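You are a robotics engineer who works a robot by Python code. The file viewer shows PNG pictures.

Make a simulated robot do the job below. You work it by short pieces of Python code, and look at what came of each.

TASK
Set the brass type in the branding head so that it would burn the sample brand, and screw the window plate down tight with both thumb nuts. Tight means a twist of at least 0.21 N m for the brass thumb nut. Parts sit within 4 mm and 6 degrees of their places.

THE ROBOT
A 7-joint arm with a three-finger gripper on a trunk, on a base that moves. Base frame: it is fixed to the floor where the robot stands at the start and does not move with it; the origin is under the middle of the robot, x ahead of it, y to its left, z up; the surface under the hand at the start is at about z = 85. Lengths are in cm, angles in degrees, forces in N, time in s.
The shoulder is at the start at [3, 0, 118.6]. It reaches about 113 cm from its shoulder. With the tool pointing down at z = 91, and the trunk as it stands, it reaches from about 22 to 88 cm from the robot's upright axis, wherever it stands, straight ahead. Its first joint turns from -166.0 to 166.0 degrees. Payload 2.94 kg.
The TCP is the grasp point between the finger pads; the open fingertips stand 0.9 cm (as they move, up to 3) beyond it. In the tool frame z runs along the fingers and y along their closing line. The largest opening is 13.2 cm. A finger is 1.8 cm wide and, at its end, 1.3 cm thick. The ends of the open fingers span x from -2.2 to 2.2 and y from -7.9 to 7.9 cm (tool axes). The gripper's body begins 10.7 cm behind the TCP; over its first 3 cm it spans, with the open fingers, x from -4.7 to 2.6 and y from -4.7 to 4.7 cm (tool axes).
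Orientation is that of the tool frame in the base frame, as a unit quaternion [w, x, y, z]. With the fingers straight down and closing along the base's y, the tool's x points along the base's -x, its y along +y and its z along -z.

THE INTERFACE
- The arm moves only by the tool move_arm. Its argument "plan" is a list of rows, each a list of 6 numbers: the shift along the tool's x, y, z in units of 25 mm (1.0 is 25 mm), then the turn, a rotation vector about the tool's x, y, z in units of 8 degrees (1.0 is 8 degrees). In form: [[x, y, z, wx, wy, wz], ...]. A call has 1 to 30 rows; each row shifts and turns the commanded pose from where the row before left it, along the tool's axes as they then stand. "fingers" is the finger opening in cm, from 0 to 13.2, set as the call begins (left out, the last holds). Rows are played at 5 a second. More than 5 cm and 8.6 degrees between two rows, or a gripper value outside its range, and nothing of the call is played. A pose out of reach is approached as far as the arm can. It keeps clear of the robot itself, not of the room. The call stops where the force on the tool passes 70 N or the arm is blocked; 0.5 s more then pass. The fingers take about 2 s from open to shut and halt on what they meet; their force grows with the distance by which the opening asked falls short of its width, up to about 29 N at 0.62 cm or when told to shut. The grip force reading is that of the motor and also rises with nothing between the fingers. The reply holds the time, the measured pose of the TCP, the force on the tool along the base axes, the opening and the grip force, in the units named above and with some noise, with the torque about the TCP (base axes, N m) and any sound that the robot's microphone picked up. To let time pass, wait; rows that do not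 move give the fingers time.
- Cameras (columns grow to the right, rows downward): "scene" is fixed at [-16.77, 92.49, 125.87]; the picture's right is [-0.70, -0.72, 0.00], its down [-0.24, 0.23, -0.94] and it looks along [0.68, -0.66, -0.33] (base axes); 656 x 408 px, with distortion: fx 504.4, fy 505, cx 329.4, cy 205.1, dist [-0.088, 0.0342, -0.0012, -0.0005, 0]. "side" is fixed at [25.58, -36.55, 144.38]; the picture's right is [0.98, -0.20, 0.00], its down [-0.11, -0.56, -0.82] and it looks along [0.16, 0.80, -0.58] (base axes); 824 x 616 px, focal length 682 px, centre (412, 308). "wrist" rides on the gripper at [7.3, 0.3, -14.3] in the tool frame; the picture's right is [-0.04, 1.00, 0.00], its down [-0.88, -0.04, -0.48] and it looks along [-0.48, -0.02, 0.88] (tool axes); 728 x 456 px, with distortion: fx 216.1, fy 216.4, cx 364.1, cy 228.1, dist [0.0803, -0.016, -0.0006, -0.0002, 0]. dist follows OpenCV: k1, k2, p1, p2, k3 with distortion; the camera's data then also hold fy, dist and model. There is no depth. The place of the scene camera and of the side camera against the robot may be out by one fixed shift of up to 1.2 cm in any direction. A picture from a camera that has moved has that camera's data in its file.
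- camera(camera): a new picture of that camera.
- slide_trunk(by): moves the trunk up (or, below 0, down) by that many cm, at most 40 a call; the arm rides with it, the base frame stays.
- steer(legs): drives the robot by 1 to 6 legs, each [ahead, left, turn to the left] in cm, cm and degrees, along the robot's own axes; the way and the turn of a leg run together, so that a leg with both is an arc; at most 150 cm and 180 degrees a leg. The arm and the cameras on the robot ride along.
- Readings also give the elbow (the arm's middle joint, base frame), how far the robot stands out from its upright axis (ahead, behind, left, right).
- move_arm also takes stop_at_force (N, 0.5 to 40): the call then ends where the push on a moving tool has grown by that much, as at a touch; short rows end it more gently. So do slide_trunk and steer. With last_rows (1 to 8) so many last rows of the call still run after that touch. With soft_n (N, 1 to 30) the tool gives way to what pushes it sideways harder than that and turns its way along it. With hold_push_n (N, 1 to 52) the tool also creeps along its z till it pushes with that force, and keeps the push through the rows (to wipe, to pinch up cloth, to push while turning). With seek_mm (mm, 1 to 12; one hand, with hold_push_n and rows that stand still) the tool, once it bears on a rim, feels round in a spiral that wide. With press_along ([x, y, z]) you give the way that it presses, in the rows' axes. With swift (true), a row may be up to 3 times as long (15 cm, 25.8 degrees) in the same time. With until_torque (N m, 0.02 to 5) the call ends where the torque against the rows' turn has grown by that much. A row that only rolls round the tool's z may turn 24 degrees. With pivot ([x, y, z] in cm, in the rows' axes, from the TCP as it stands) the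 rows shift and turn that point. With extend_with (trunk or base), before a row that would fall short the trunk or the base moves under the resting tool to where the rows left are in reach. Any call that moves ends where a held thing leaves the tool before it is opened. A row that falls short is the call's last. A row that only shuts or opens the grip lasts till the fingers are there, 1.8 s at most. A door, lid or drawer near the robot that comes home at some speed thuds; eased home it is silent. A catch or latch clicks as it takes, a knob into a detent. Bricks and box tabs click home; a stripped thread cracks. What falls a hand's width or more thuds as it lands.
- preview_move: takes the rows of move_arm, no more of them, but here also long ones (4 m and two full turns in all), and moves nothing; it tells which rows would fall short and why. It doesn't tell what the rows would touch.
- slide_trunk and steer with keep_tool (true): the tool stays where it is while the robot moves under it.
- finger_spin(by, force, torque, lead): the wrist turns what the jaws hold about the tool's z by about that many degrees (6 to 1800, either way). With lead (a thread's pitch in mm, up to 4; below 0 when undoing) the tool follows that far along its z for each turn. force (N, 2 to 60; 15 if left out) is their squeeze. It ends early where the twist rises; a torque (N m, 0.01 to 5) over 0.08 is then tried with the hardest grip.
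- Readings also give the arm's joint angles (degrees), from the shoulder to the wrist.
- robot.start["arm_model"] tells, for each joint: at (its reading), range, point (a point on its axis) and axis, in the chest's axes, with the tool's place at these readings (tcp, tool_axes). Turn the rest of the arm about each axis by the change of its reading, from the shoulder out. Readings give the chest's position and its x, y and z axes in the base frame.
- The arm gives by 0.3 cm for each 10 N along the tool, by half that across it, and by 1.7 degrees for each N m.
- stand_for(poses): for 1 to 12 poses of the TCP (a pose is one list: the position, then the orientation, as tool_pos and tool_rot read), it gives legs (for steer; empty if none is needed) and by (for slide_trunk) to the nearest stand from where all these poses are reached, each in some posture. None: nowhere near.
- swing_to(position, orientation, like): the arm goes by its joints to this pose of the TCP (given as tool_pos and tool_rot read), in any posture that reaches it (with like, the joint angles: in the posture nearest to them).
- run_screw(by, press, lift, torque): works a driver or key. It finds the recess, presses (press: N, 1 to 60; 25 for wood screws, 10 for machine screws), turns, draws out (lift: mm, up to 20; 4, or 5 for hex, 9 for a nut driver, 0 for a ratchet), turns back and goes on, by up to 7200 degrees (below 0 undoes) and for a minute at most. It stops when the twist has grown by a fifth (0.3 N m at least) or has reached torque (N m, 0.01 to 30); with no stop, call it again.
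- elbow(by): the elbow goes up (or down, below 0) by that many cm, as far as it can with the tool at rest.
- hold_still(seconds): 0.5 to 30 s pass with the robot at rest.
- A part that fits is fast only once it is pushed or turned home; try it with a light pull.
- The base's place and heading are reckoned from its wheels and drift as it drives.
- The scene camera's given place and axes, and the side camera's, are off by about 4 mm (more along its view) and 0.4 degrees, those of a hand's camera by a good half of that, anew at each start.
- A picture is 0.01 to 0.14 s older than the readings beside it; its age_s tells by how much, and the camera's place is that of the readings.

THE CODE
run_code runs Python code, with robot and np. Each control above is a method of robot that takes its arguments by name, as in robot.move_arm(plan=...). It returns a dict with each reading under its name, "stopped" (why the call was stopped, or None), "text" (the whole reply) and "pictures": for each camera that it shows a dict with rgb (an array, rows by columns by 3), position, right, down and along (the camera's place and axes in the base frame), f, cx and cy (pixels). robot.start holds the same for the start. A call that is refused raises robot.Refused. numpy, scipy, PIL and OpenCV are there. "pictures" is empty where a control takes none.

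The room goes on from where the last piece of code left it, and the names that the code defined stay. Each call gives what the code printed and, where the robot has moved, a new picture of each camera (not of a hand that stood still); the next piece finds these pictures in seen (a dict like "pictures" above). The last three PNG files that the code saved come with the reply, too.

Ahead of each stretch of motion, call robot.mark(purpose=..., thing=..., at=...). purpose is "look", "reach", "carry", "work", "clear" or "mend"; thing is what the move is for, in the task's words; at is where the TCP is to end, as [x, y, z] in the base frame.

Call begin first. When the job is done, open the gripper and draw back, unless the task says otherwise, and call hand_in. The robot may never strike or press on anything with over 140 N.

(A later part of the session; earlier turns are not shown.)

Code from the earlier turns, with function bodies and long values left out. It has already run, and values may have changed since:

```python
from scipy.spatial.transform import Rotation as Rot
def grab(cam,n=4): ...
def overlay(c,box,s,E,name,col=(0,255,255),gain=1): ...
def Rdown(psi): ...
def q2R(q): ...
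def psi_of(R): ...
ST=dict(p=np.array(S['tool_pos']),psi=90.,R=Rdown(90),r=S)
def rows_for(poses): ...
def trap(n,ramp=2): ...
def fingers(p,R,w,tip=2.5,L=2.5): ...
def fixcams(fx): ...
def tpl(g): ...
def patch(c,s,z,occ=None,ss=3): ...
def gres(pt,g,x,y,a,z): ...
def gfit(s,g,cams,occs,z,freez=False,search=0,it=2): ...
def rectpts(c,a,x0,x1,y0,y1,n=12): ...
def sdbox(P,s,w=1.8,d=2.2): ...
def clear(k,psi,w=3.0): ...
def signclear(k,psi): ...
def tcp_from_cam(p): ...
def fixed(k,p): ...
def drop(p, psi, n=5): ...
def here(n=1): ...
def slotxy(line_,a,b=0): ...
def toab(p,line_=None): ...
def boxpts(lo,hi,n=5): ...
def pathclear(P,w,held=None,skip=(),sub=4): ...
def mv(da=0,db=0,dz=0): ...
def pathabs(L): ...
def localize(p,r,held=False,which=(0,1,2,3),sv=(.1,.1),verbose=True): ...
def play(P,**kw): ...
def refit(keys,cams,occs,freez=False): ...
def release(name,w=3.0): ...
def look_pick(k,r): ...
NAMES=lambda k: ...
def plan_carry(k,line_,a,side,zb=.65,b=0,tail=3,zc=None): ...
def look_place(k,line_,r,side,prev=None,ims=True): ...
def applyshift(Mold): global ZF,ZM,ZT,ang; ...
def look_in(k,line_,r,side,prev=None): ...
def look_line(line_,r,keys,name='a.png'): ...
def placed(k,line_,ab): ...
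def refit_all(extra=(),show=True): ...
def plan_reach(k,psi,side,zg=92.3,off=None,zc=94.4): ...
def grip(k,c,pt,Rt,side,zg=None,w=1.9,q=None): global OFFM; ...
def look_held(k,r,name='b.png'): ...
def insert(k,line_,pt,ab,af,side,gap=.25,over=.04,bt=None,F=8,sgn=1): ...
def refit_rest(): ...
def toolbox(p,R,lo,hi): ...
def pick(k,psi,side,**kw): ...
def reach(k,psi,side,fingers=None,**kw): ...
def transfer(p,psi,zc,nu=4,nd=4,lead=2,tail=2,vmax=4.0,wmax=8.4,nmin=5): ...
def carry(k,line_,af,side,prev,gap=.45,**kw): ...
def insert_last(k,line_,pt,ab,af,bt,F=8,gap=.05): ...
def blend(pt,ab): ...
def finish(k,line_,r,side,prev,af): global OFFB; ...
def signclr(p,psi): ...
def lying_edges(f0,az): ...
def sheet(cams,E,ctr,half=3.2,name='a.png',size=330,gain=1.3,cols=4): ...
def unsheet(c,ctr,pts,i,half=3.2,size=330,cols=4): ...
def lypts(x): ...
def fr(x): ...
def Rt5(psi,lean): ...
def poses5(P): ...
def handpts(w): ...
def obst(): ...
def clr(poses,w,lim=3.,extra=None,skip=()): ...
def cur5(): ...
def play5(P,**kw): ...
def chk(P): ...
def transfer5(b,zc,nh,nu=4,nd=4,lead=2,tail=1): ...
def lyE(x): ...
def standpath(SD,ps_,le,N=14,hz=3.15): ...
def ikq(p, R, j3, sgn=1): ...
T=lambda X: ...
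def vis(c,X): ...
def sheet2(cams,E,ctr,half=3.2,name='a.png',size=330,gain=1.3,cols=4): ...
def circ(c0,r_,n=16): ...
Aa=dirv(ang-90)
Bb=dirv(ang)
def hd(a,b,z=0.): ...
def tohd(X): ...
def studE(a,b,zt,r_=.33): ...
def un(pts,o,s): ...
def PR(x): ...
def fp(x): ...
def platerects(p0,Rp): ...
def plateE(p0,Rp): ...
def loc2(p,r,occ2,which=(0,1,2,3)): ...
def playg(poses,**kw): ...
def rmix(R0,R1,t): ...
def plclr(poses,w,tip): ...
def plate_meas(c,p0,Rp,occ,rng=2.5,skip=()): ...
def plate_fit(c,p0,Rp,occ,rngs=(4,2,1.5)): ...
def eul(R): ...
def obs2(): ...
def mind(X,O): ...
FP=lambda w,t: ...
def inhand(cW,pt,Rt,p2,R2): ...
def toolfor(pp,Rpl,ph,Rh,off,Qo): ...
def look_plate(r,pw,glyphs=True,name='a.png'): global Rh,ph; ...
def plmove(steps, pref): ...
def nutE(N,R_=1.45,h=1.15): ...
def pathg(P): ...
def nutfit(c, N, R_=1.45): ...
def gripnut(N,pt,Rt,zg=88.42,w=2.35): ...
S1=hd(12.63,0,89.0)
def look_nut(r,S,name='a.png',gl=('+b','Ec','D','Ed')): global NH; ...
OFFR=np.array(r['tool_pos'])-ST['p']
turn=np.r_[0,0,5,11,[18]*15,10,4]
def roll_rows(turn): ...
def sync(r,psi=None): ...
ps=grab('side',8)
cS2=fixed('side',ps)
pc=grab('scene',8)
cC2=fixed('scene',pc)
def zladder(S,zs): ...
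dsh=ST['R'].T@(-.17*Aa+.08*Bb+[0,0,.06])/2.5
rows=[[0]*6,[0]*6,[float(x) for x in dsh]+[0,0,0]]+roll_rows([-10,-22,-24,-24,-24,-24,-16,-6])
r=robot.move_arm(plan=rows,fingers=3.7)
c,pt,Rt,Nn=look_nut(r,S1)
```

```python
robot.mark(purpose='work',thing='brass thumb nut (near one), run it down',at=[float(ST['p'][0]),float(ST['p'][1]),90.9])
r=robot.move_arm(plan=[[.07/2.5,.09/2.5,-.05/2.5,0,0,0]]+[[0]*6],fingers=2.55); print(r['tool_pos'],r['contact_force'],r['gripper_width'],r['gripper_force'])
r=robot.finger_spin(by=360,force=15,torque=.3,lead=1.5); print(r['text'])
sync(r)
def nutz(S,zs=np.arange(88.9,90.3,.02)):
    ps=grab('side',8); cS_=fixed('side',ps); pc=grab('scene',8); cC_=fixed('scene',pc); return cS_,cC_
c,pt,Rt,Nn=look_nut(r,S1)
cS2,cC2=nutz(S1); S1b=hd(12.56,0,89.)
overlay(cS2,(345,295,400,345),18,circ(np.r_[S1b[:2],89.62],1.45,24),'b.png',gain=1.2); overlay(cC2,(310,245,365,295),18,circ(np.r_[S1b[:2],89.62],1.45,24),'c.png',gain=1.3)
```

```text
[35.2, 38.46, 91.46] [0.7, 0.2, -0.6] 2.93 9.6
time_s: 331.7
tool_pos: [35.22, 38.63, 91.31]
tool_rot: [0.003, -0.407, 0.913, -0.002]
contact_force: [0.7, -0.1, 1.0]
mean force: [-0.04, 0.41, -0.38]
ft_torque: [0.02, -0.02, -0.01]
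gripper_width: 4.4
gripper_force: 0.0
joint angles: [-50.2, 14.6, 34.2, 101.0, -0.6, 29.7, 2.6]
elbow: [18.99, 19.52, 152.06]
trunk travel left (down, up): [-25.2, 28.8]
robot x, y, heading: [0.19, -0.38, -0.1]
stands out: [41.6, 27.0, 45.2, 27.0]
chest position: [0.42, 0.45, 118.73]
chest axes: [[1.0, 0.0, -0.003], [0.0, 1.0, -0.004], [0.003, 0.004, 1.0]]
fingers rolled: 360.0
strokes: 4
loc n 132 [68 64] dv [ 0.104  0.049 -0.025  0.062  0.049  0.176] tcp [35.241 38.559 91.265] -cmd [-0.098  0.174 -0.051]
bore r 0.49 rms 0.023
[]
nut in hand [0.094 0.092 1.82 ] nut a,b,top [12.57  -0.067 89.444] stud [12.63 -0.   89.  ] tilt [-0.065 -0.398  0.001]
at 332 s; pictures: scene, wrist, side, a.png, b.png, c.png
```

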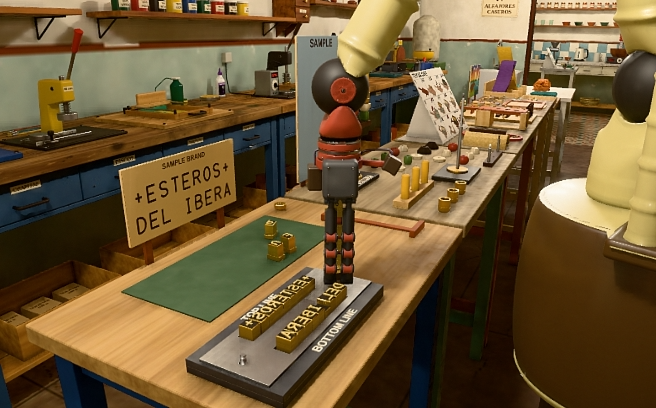

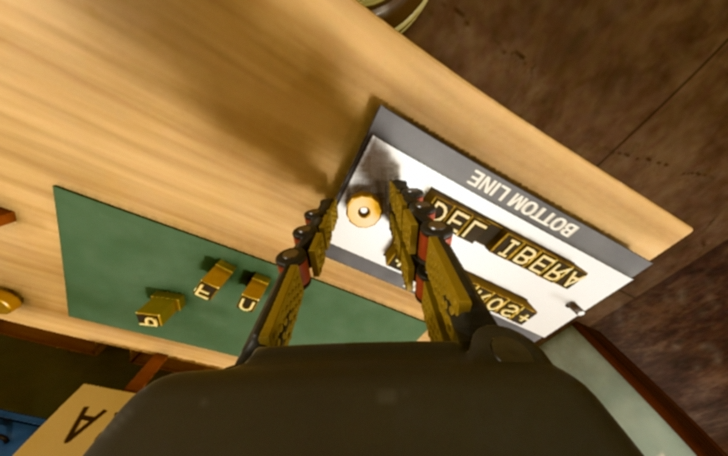

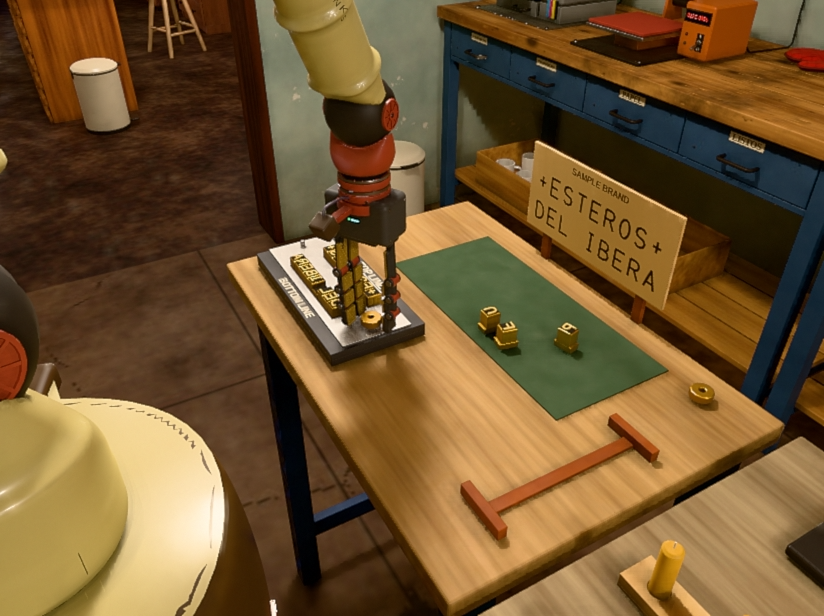

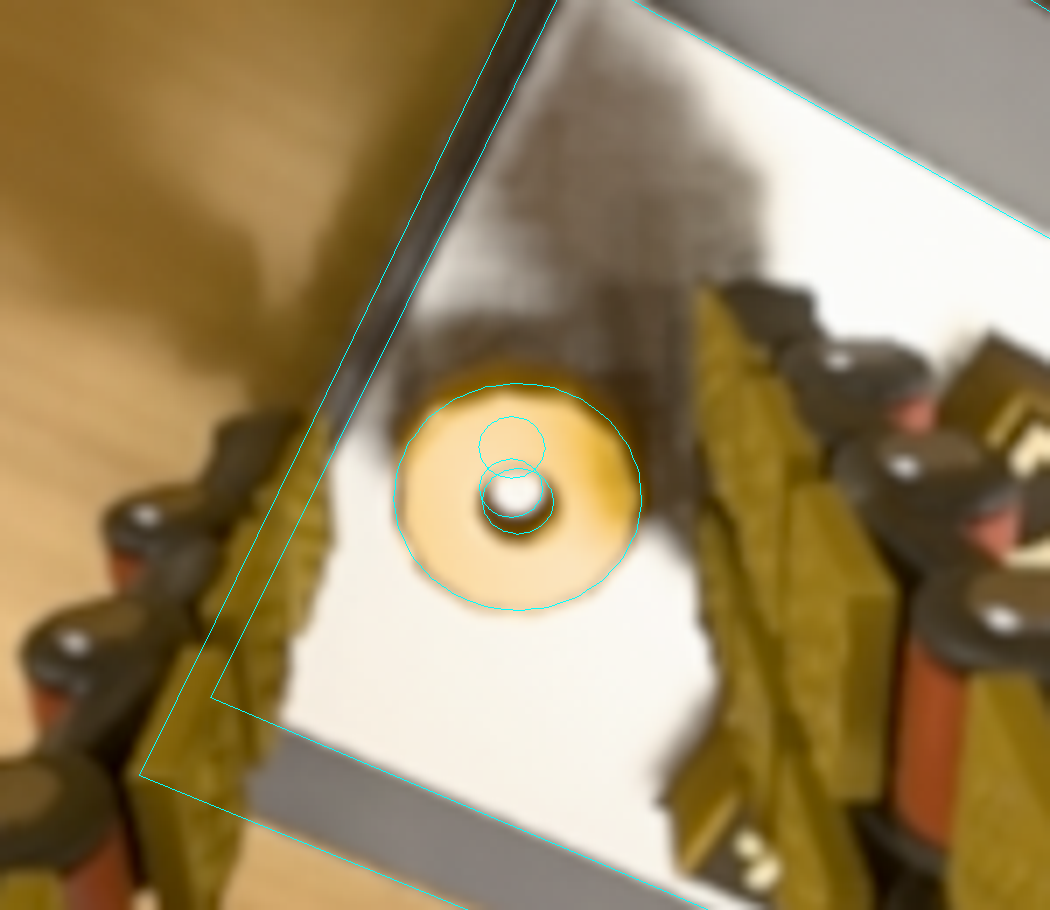

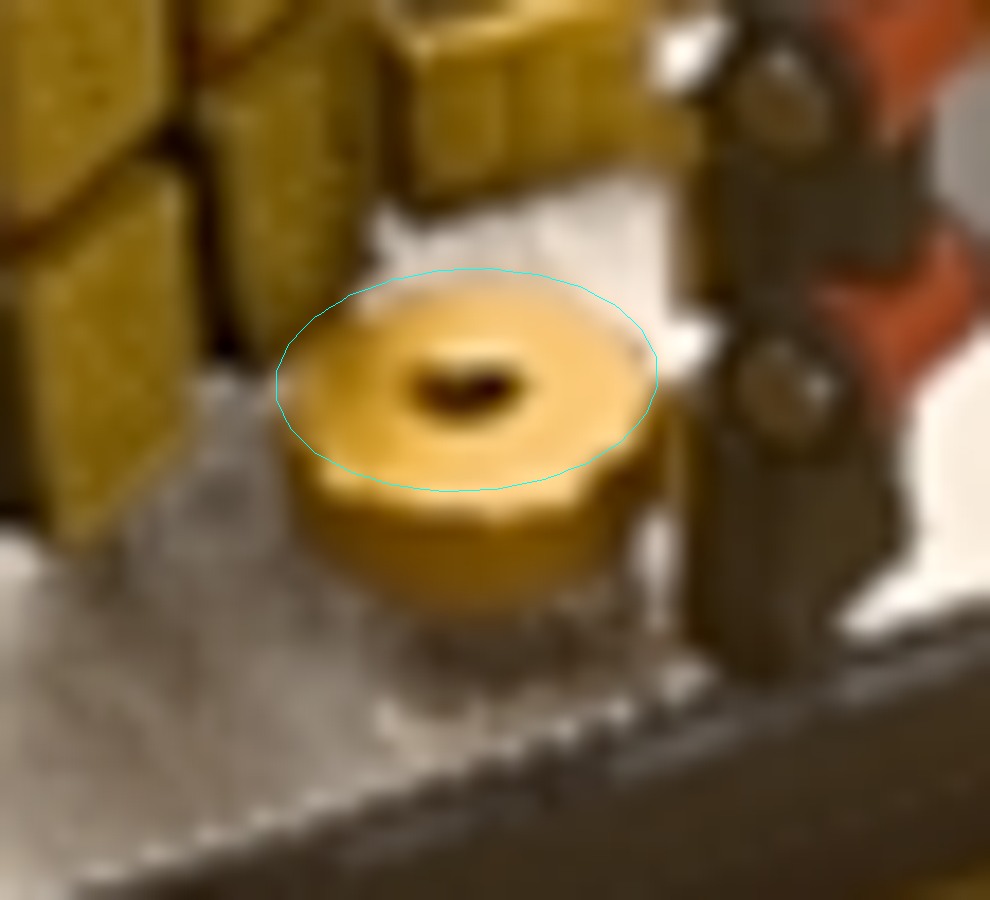

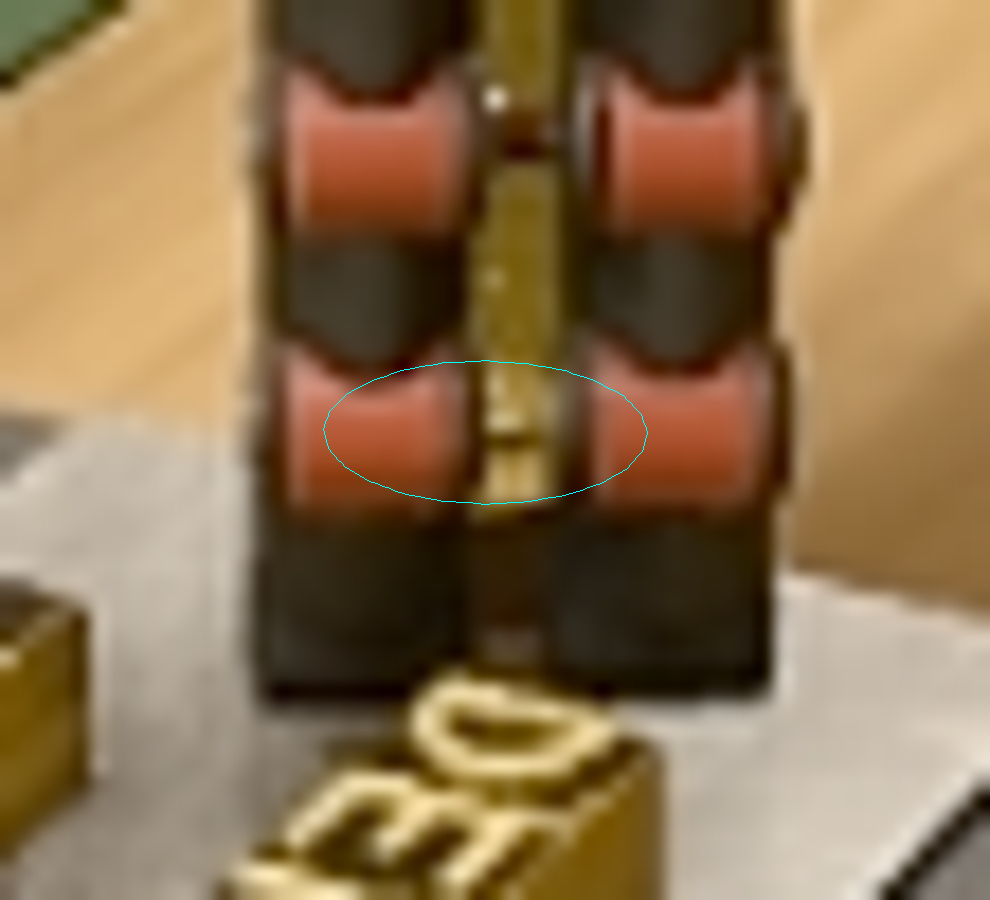

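```python
def rolls(total,vmax=23.):
    n=2
    while np.diff(np.r_[0,trap(n,1.5)]).max()*abs(total)>vmax: n+=1
    return np.diff(np.r_[0,trap(n,1.5)])*total
def say(r): print('t',r['time_s'],r['tool_pos'],'F',r['contact_force'],'T',r['ft_torque'],'w',r['gripper_width'],r['gripper_force'],'J7',r['joint angles'][6],r['stopped'],[l for l in r['text'].split('\n') if 'sound' in l or 'heard' in l or 'crack' in l])
def back(r,dz=0.,to=-162,dxy=(0,0)):
    opened=r['gripper_width']>3.5; first=[[dxy[0]/2.5,dxy[1]/2.5,dz/2.5,0,0,0]]
    rows=([] if opened else [[0]*6])+first+roll_rows(rolls(to-r['joint angles'][6]))
    r=robot.move_arm(plan=rows,**({} if opened else {'fingers':3.7})); say(r); return r
def fwd(r,w=2.6,to=162,lim=.12,vmax=22.):
    r=robot.move_arm(plan=[[0]*6],fingers=w); j0=r['joint angles'][6]; g=(r['gripper_width'],r['gripper_force'],r['contact_force'])
    r=robot.move_arm(plan=roll_rows(rolls(to-j0,vmax)),until_torque=lim); print('grip',g,'turned',round(r['joint angles'][6]-j0)); say(r); return r
r=back(r,.05); r=fwd(r)
if not r['stopped']:
    r=back(r,.11); r=fwd(r)
sync(r); c,pt,Rt,Nn=look_nut(r,S1)
cS2,cC2=nutz(S1); overlay(cS2,(345,295,400,345),18,circ(np.r_[S1b[:2],89.62],1.45,24),'b.png',gain=1.2); overlay(cC2,(310,245,365,295),18,circ(np.r_[S1b[:2],89.62],1.45,24),'c.png',gain=1.3)
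```

```text
t 334.1 [35.19, 38.68, 91.28] F [-0.2, 0.1, 0.4] T [0.01, 0.02, 0.0] w 4.4 0.0 J7 -162.6 None []
grip (2.86, 11.4, [0.7, 1.5, 0.7]) turned 324
t 339.3 [35.15, 38.68, 91.11] F [-1.4, -0.3, -1.7] T [0.01, 0.0, 0.01] w 2.86 10.6 J7 161.6 None []
t 344.1 [35.28, 38.66, 91.13] F [-0.8, -0.1, -0.3] T [-0.02, -0.01, 0.0] w 3.66 0.0 J7 -161.9 None []
grip (2.88, 11.1, [-2.8, 1.8, -1.1]) turned 324
t 348.9 [35.17, 38.69, 90.95] F [-3.4, 2.0, -1.0] T [0.05, 0.13, 0.04] w 2.88 10.4 J7 162.2 None []
loc n 108 [59 49] dv [-0.015 -0.083 -0.021  0.049  0.111  0.118] tcp [35.045 38.552 91.009] -cmd [-0.243  0.106  0.052]
bore r 0.47 rms 0.019
[('+b', 0.99, 7.26, 2.75), ('Ec', 0.98, 5.47, 2.76), ('D', 0.97, 7.26, -2.78), ('Ed', 0.98, 5.47, -2.83)]
nut in hand [0.139 0.104 1.82 ] nut a,b,top [12.499  0.026 89.188] stud [12.63 -0.   89.  ] tilt [ 0.084  0.181 -0.   ]
at 349 s; pictures: scene, wrist, side, a.png, b.png, c.png
```

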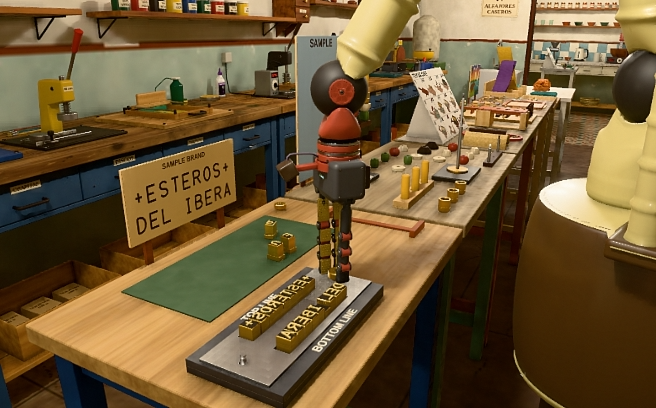

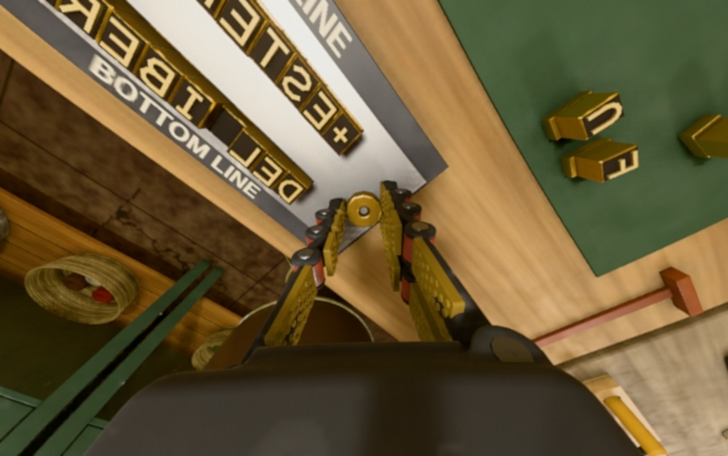

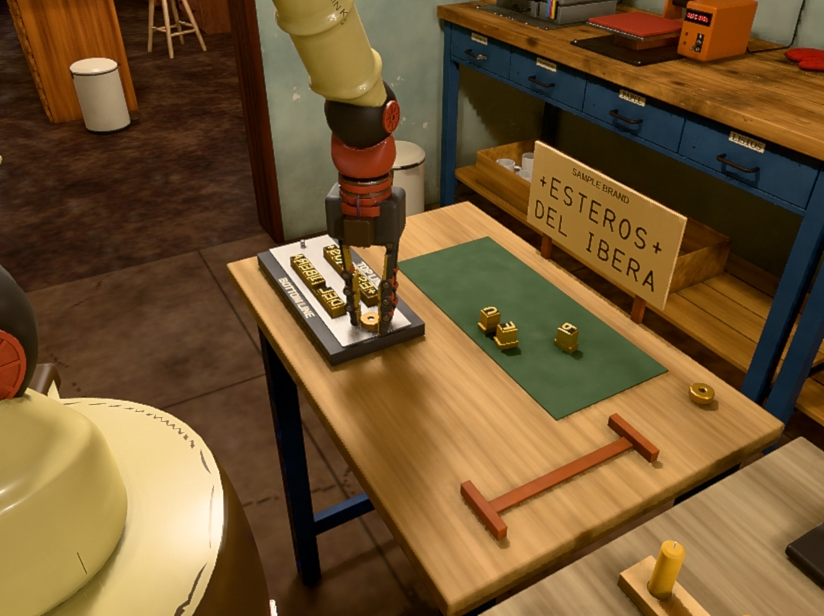

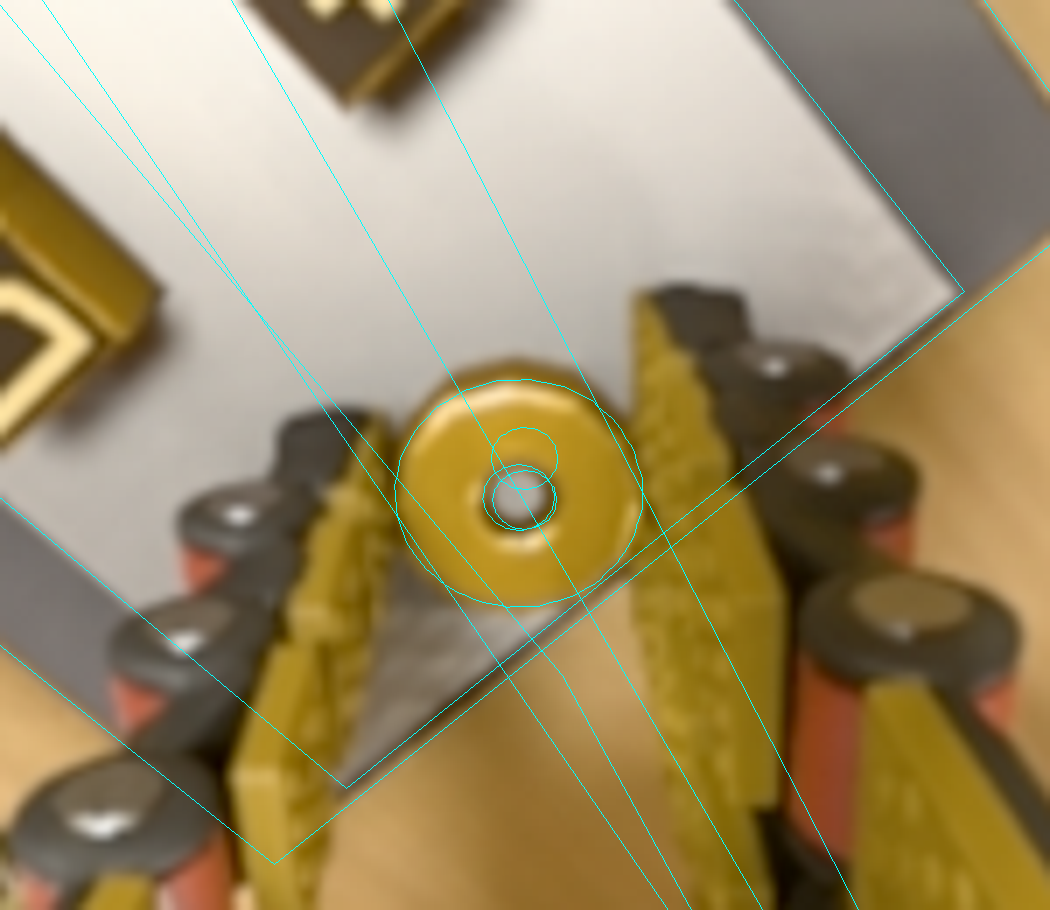

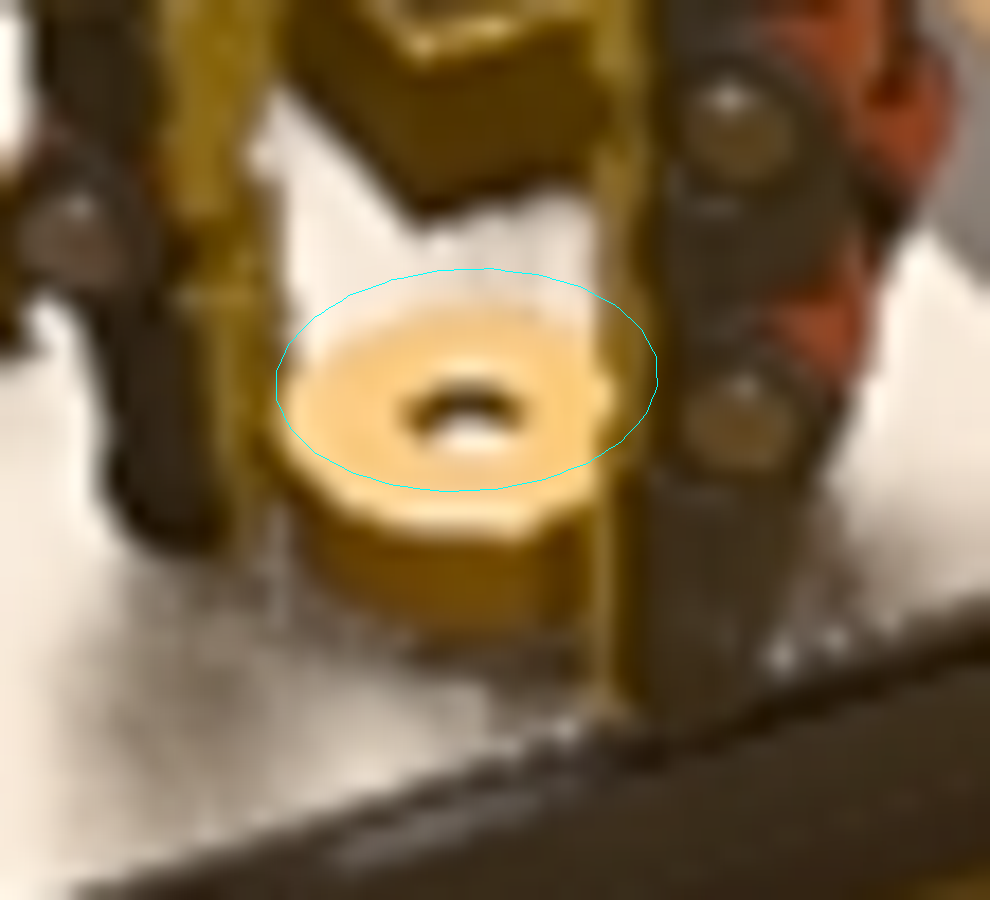

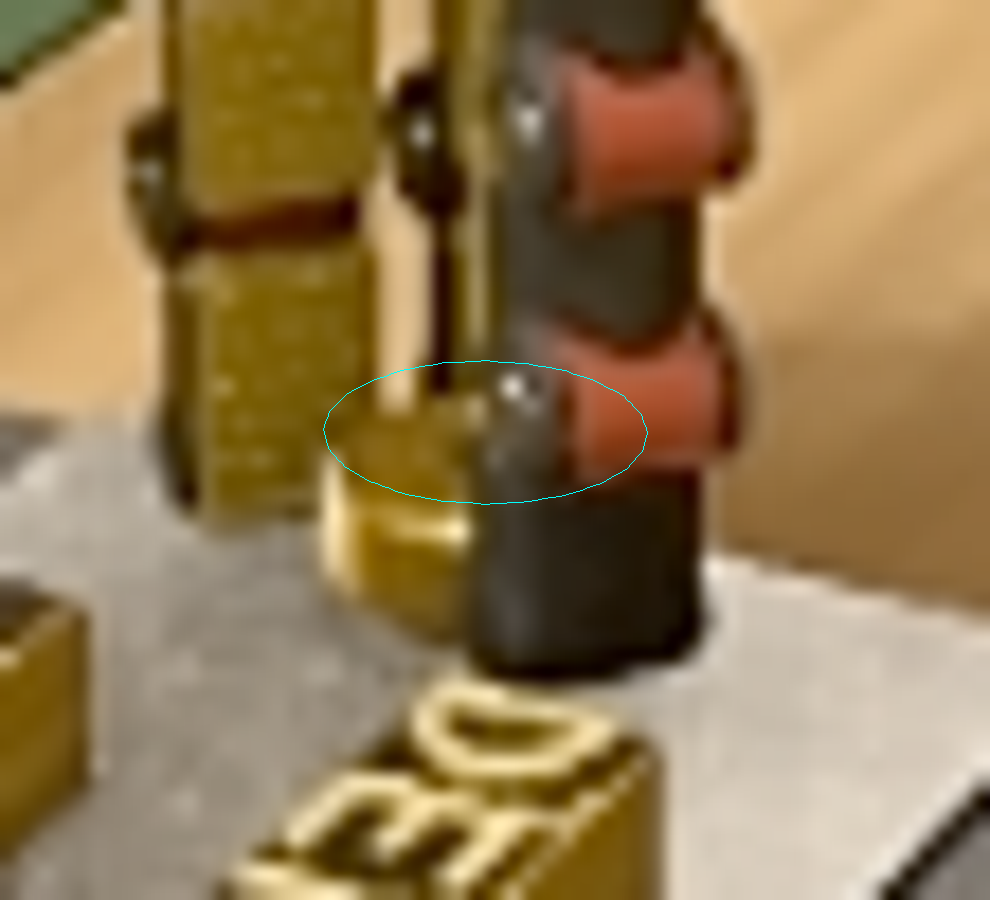

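```python
r=back(r,.06); r=fwd(r,vmax=17)
if not r['stopped']:
    r=back(r,.04); r=fwd(r,vmax=14)
print(r['text'])
sync(r); c,pt,Rt,Nn=look_nut(r,S1)
cS2,cC2=nutz(S1); overlay(cS2,(345,295,400,345),18,circ(np.r_[S1b[:2],89.62],1.45,24),'b.png',gain=1.2); overlay(cC2,(310,245,365,295),18,circ(np.r_[S1b[:2],89.62],1.45,24),'c.png',gain=1.3)
```

```text
t 354.2 [35.2, 38.55, 91.1] F [0.1, -0.7, -0.1] T [0.01, 0.0, 0.02] w 3.63 0.0 J7 -161.8 None []
grip (2.9, 11.6, [-2.3, 1.3, -0.4]) turned 198
t 358.5 [35.18, 38.53, 91.07] F [2.2, 0.3, -0.4] T [0.04, -0.06, -0.04] w 2.9 12.4 J7 35.8 stopped in row 14: the torque grew by the amount asked; the commanded pose is now the measured one []
time_s: 358.5
tool_pos: [35.18, 38.53, 91.07]
tool_rot: [0.004, -0.134, 0.991, -0.002]
contact_force: [2.2, 0.3, -0.4]
ft_torque: [0.04, -0.06, -0.04]
gripper_width: 2.9
gripper_force: 12.4
joint angles: [-50.4, 12.7, 37.9, 98.5, -0.9, 30.3, 35.8]
elbow: [18.55, 19.15, 151.62]
joints allow a turn about the tool's z of: [130.0, -200.0]
trunk travel left (down, up): [-25.1, 28.9]
robot x, y, heading: [0.19, -0.38, -0.1]
stands out: [41.5, 27.0, 45.3, 27.0]
chest position: [0.39, 0.42, 118.63]
chest axes: [[1.0, -0.0002, -0.0033], [0.0002, 1.0, -0.004], [0.0033, 0.004, 1.0]]
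stopped in row 14: the torque grew by the amount asked; the commanded pose is now the measured one
loc n 91 [23 68] dv [ 0.127 -0.079 -0.082  0.004  0.011 -0.067] tcp [35.239 38.541 91.117] -cmd [-0.06   0.255  0.041]
bore r 0.43 rms 0.015
[('D', 0.98, 7.32, -2.78), ('Ed', 0.98, 5.52, -2.84)]
nut in hand [0.159 0.079 1.82 ] nut a,b,top [12.537 -0.104 89.297] stud [12.63 -0.   89.  ] tilt [-0.22  -0.366  0.001]
at 358 s; pictures: scene, wrist, side, a.png, b.png, c.png
```

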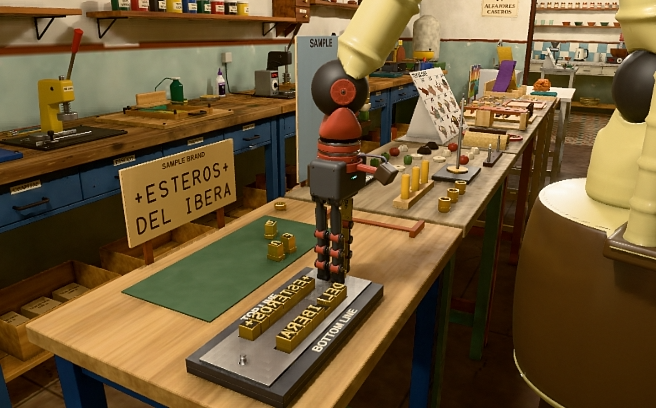

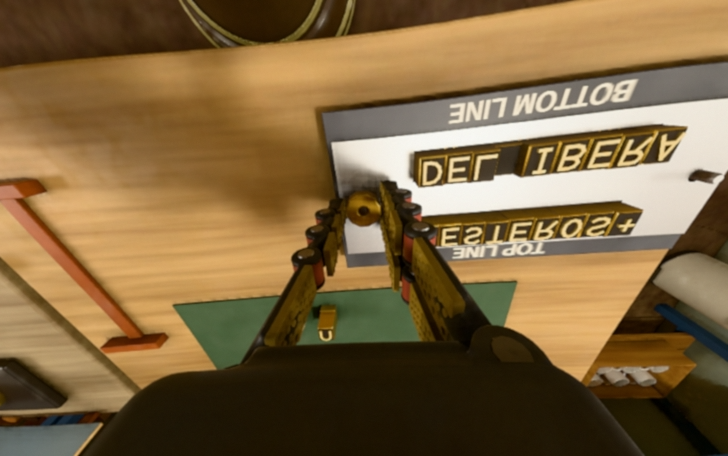

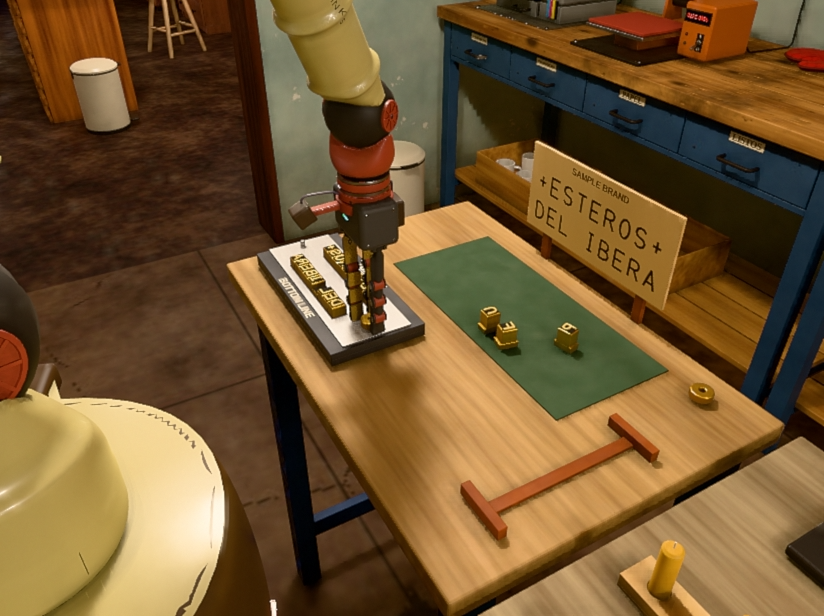

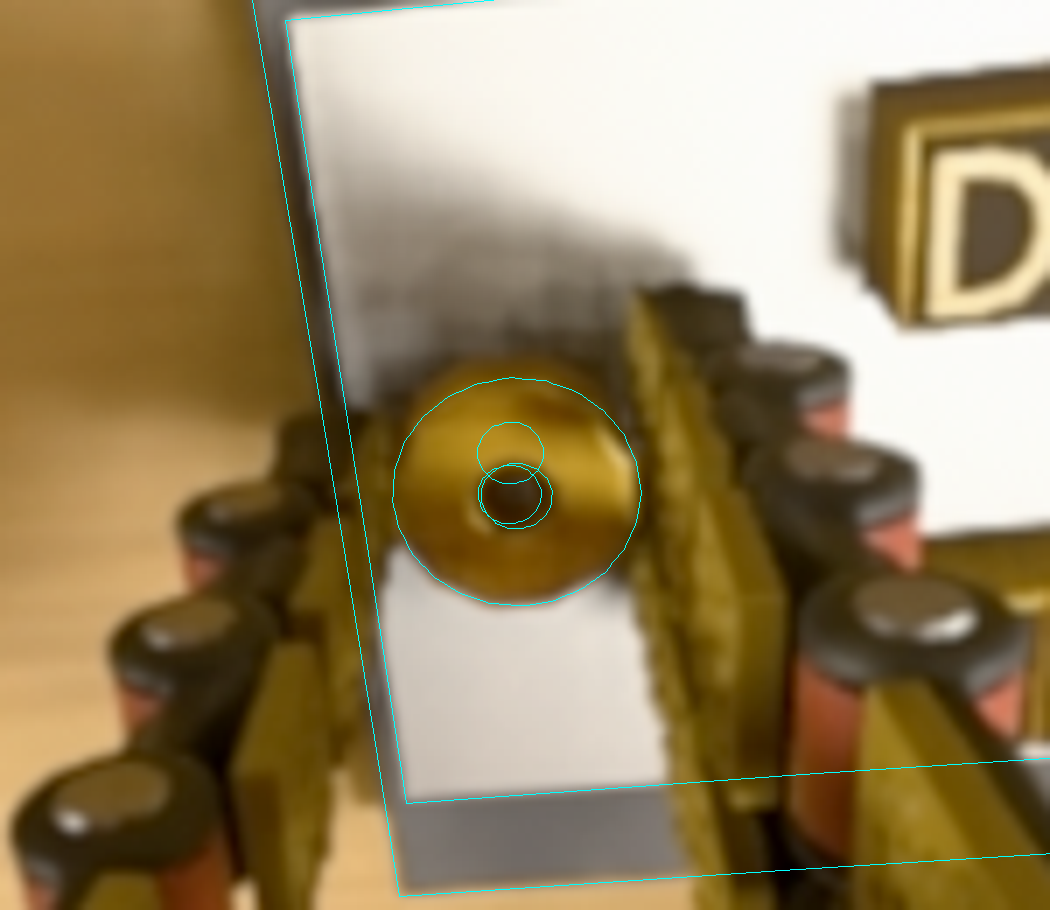

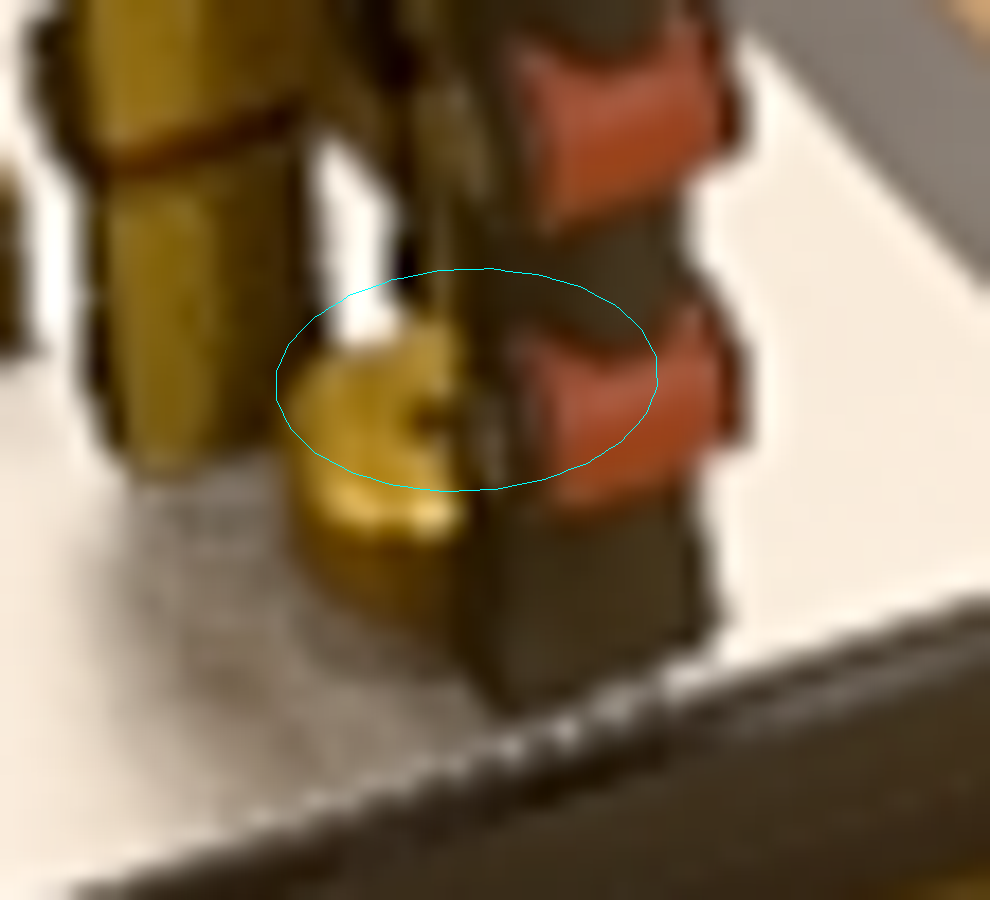

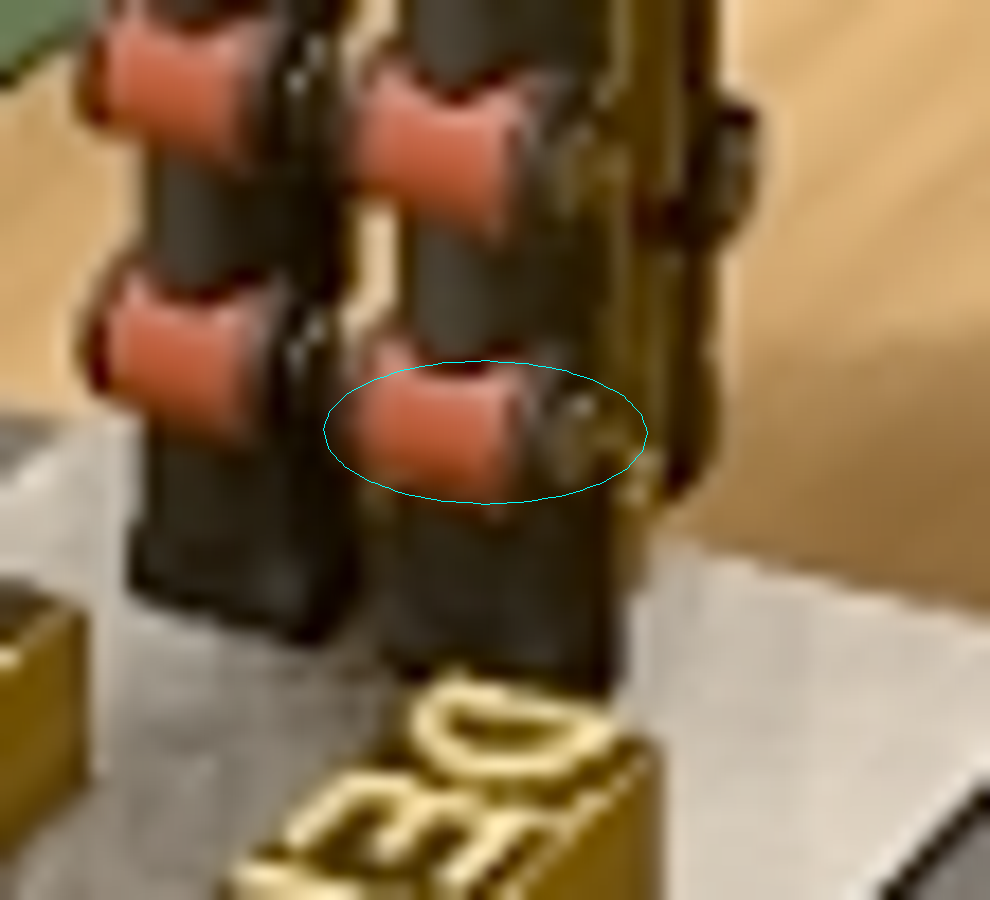

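```python
robot.mark(purpose='work',thing='brass thumb nut (near one), tighten',at=[float(x) for x in r['tool_pos']])
r=robot.finger_spin(by=90,force=20,torque=.32,lead=1.25); print(r['text'])
```

```text
time_s: 373.9
tool_pos: [35.21, 38.67, 91.21]
tool_rot: [0.001, 0.171, 0.985, 0.0]
contact_force: [-0.9, 0.0, -0.5]
mean force: [0.1, -0.33, -0.3]
ft_torque: [-0.02, -0.01, -0.02]
gripper_width: 4.4
gripper_force: 0.1
joint angles: [-50.2, 12.7, 38.0, 98.2, -0.2, 30.8, 70.0]
elbow: [18.83, 19.07, 151.49]
trunk travel left (down, up): [-25.2, 28.8]
robot x, y, heading: [0.19, -0.38, -0.1]
stands out: [41.7, 27.0, 45.3, 27.0]
chest position: [0.36, 0.41, 118.63]
chest axes: [[1.0, 0.0, -0.003], [0.0, 1.0, -0.004], [0.003, 0.004, 1.0]]
fingers rolled: 47.0
strokes: 2
stopped: the twist at the wrist rose to the torque asked for
at 374 s; pictures: scene, wrist, side
```

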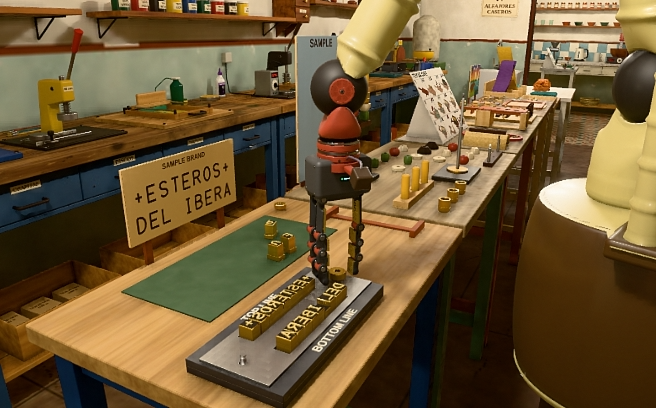

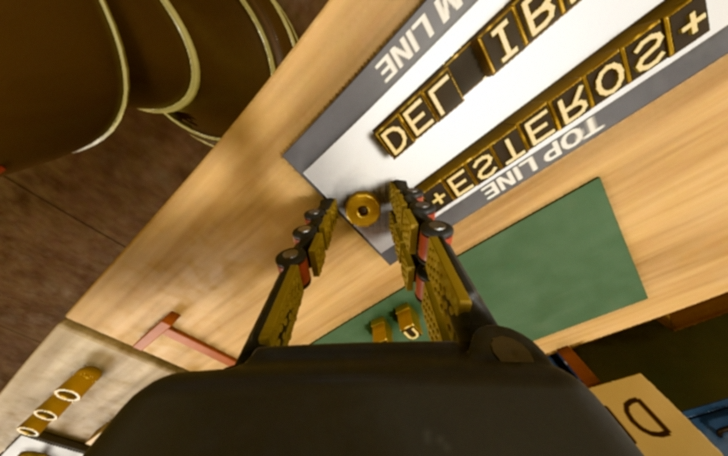

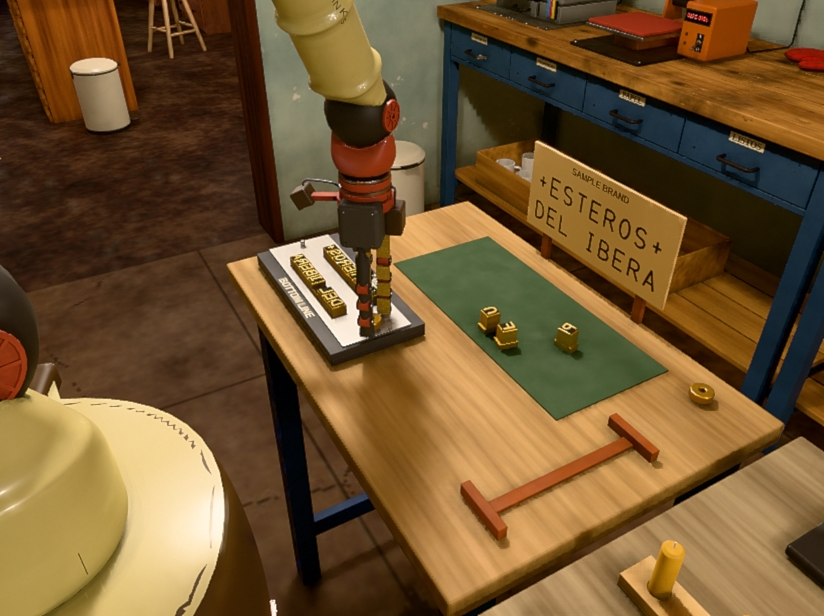

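```python
OFFR=np.zeros(3); Rm=q2R(r['tool_rot']); ST.update(p=np.array(r['tool_pos'],float),psi=psi_of(Rm),R=Rdown(psi_of(Rm))); print(ST['psi'],np.degrees(Rot.from_matrix(Rm@ST['R'].T).as_rotvec()))
N2=np.r_[74.0,18.9,86.6]; psn=178.; OFFN=np.array([0,-.05,0])
tg=np.r_[N2[:2]-(Rdown(psn)@[.1,0,0])[:2],90.3]-OFFN
P=transfer(tg,psn,94.6,nu=4,nd=5,lead=2,tail=1); print(len(P),signclr(tg,psn))
poses=[(q[:3],Rdown(q[3])) for q in P]; t=robot.preview_move(plan=rows_for(poses))['text']; print(t); assert t.startswith('every row')
o=clr(poses[2:],4.4,1.5); print(o); assert min([v[0] for v in o.values()]+[9])>.8
robot.mark(purpose='reach',thing='brass thumb nut (far one)',at=[float(N2[0]),float(N2[1]),88.4])
r=play(P,fingers=3.9)
pw=grab('wrist',4); c,pt,Rt,occ=loc2(pw,r,[],which=(0,))
N2=nutfit(c,N2); print(N2,Rt.T@(N2-pt))
overlay(c,(300,150,430,270),8,nutE(N2)+fingers(pt,Rt,r['gripper_width'],2.83),'a.png',gain=1.2)
```

```text
70.30277455556332 [-0.02  -0.113 -0.   ]
18 -1.5
every row is in reach
{}
t 378.0 pos [73.92 19.02 90.4 ] err [-0.083 -0.03   0.1  ] rot err [ 0.324 -0.006  0.055] F [-0.4, 0.0, -0.3] T [-0.01, -0.04, -0.01] w 3.93 0.1 J7 -73.5 stop None
loc n 44 [44] dv [ 0.03   0.062 -0.103 -0.027 -0.052 -0.063] tcp [74.006 19.125 90.459] -cmd [0.002 0.075 0.159]
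bore r 0.46 rms 0.023
[73.984 19.02  86.6  ] [0.127 0.027 3.858]
at 378 s; pictures: scene, wrist, side, a.png
```

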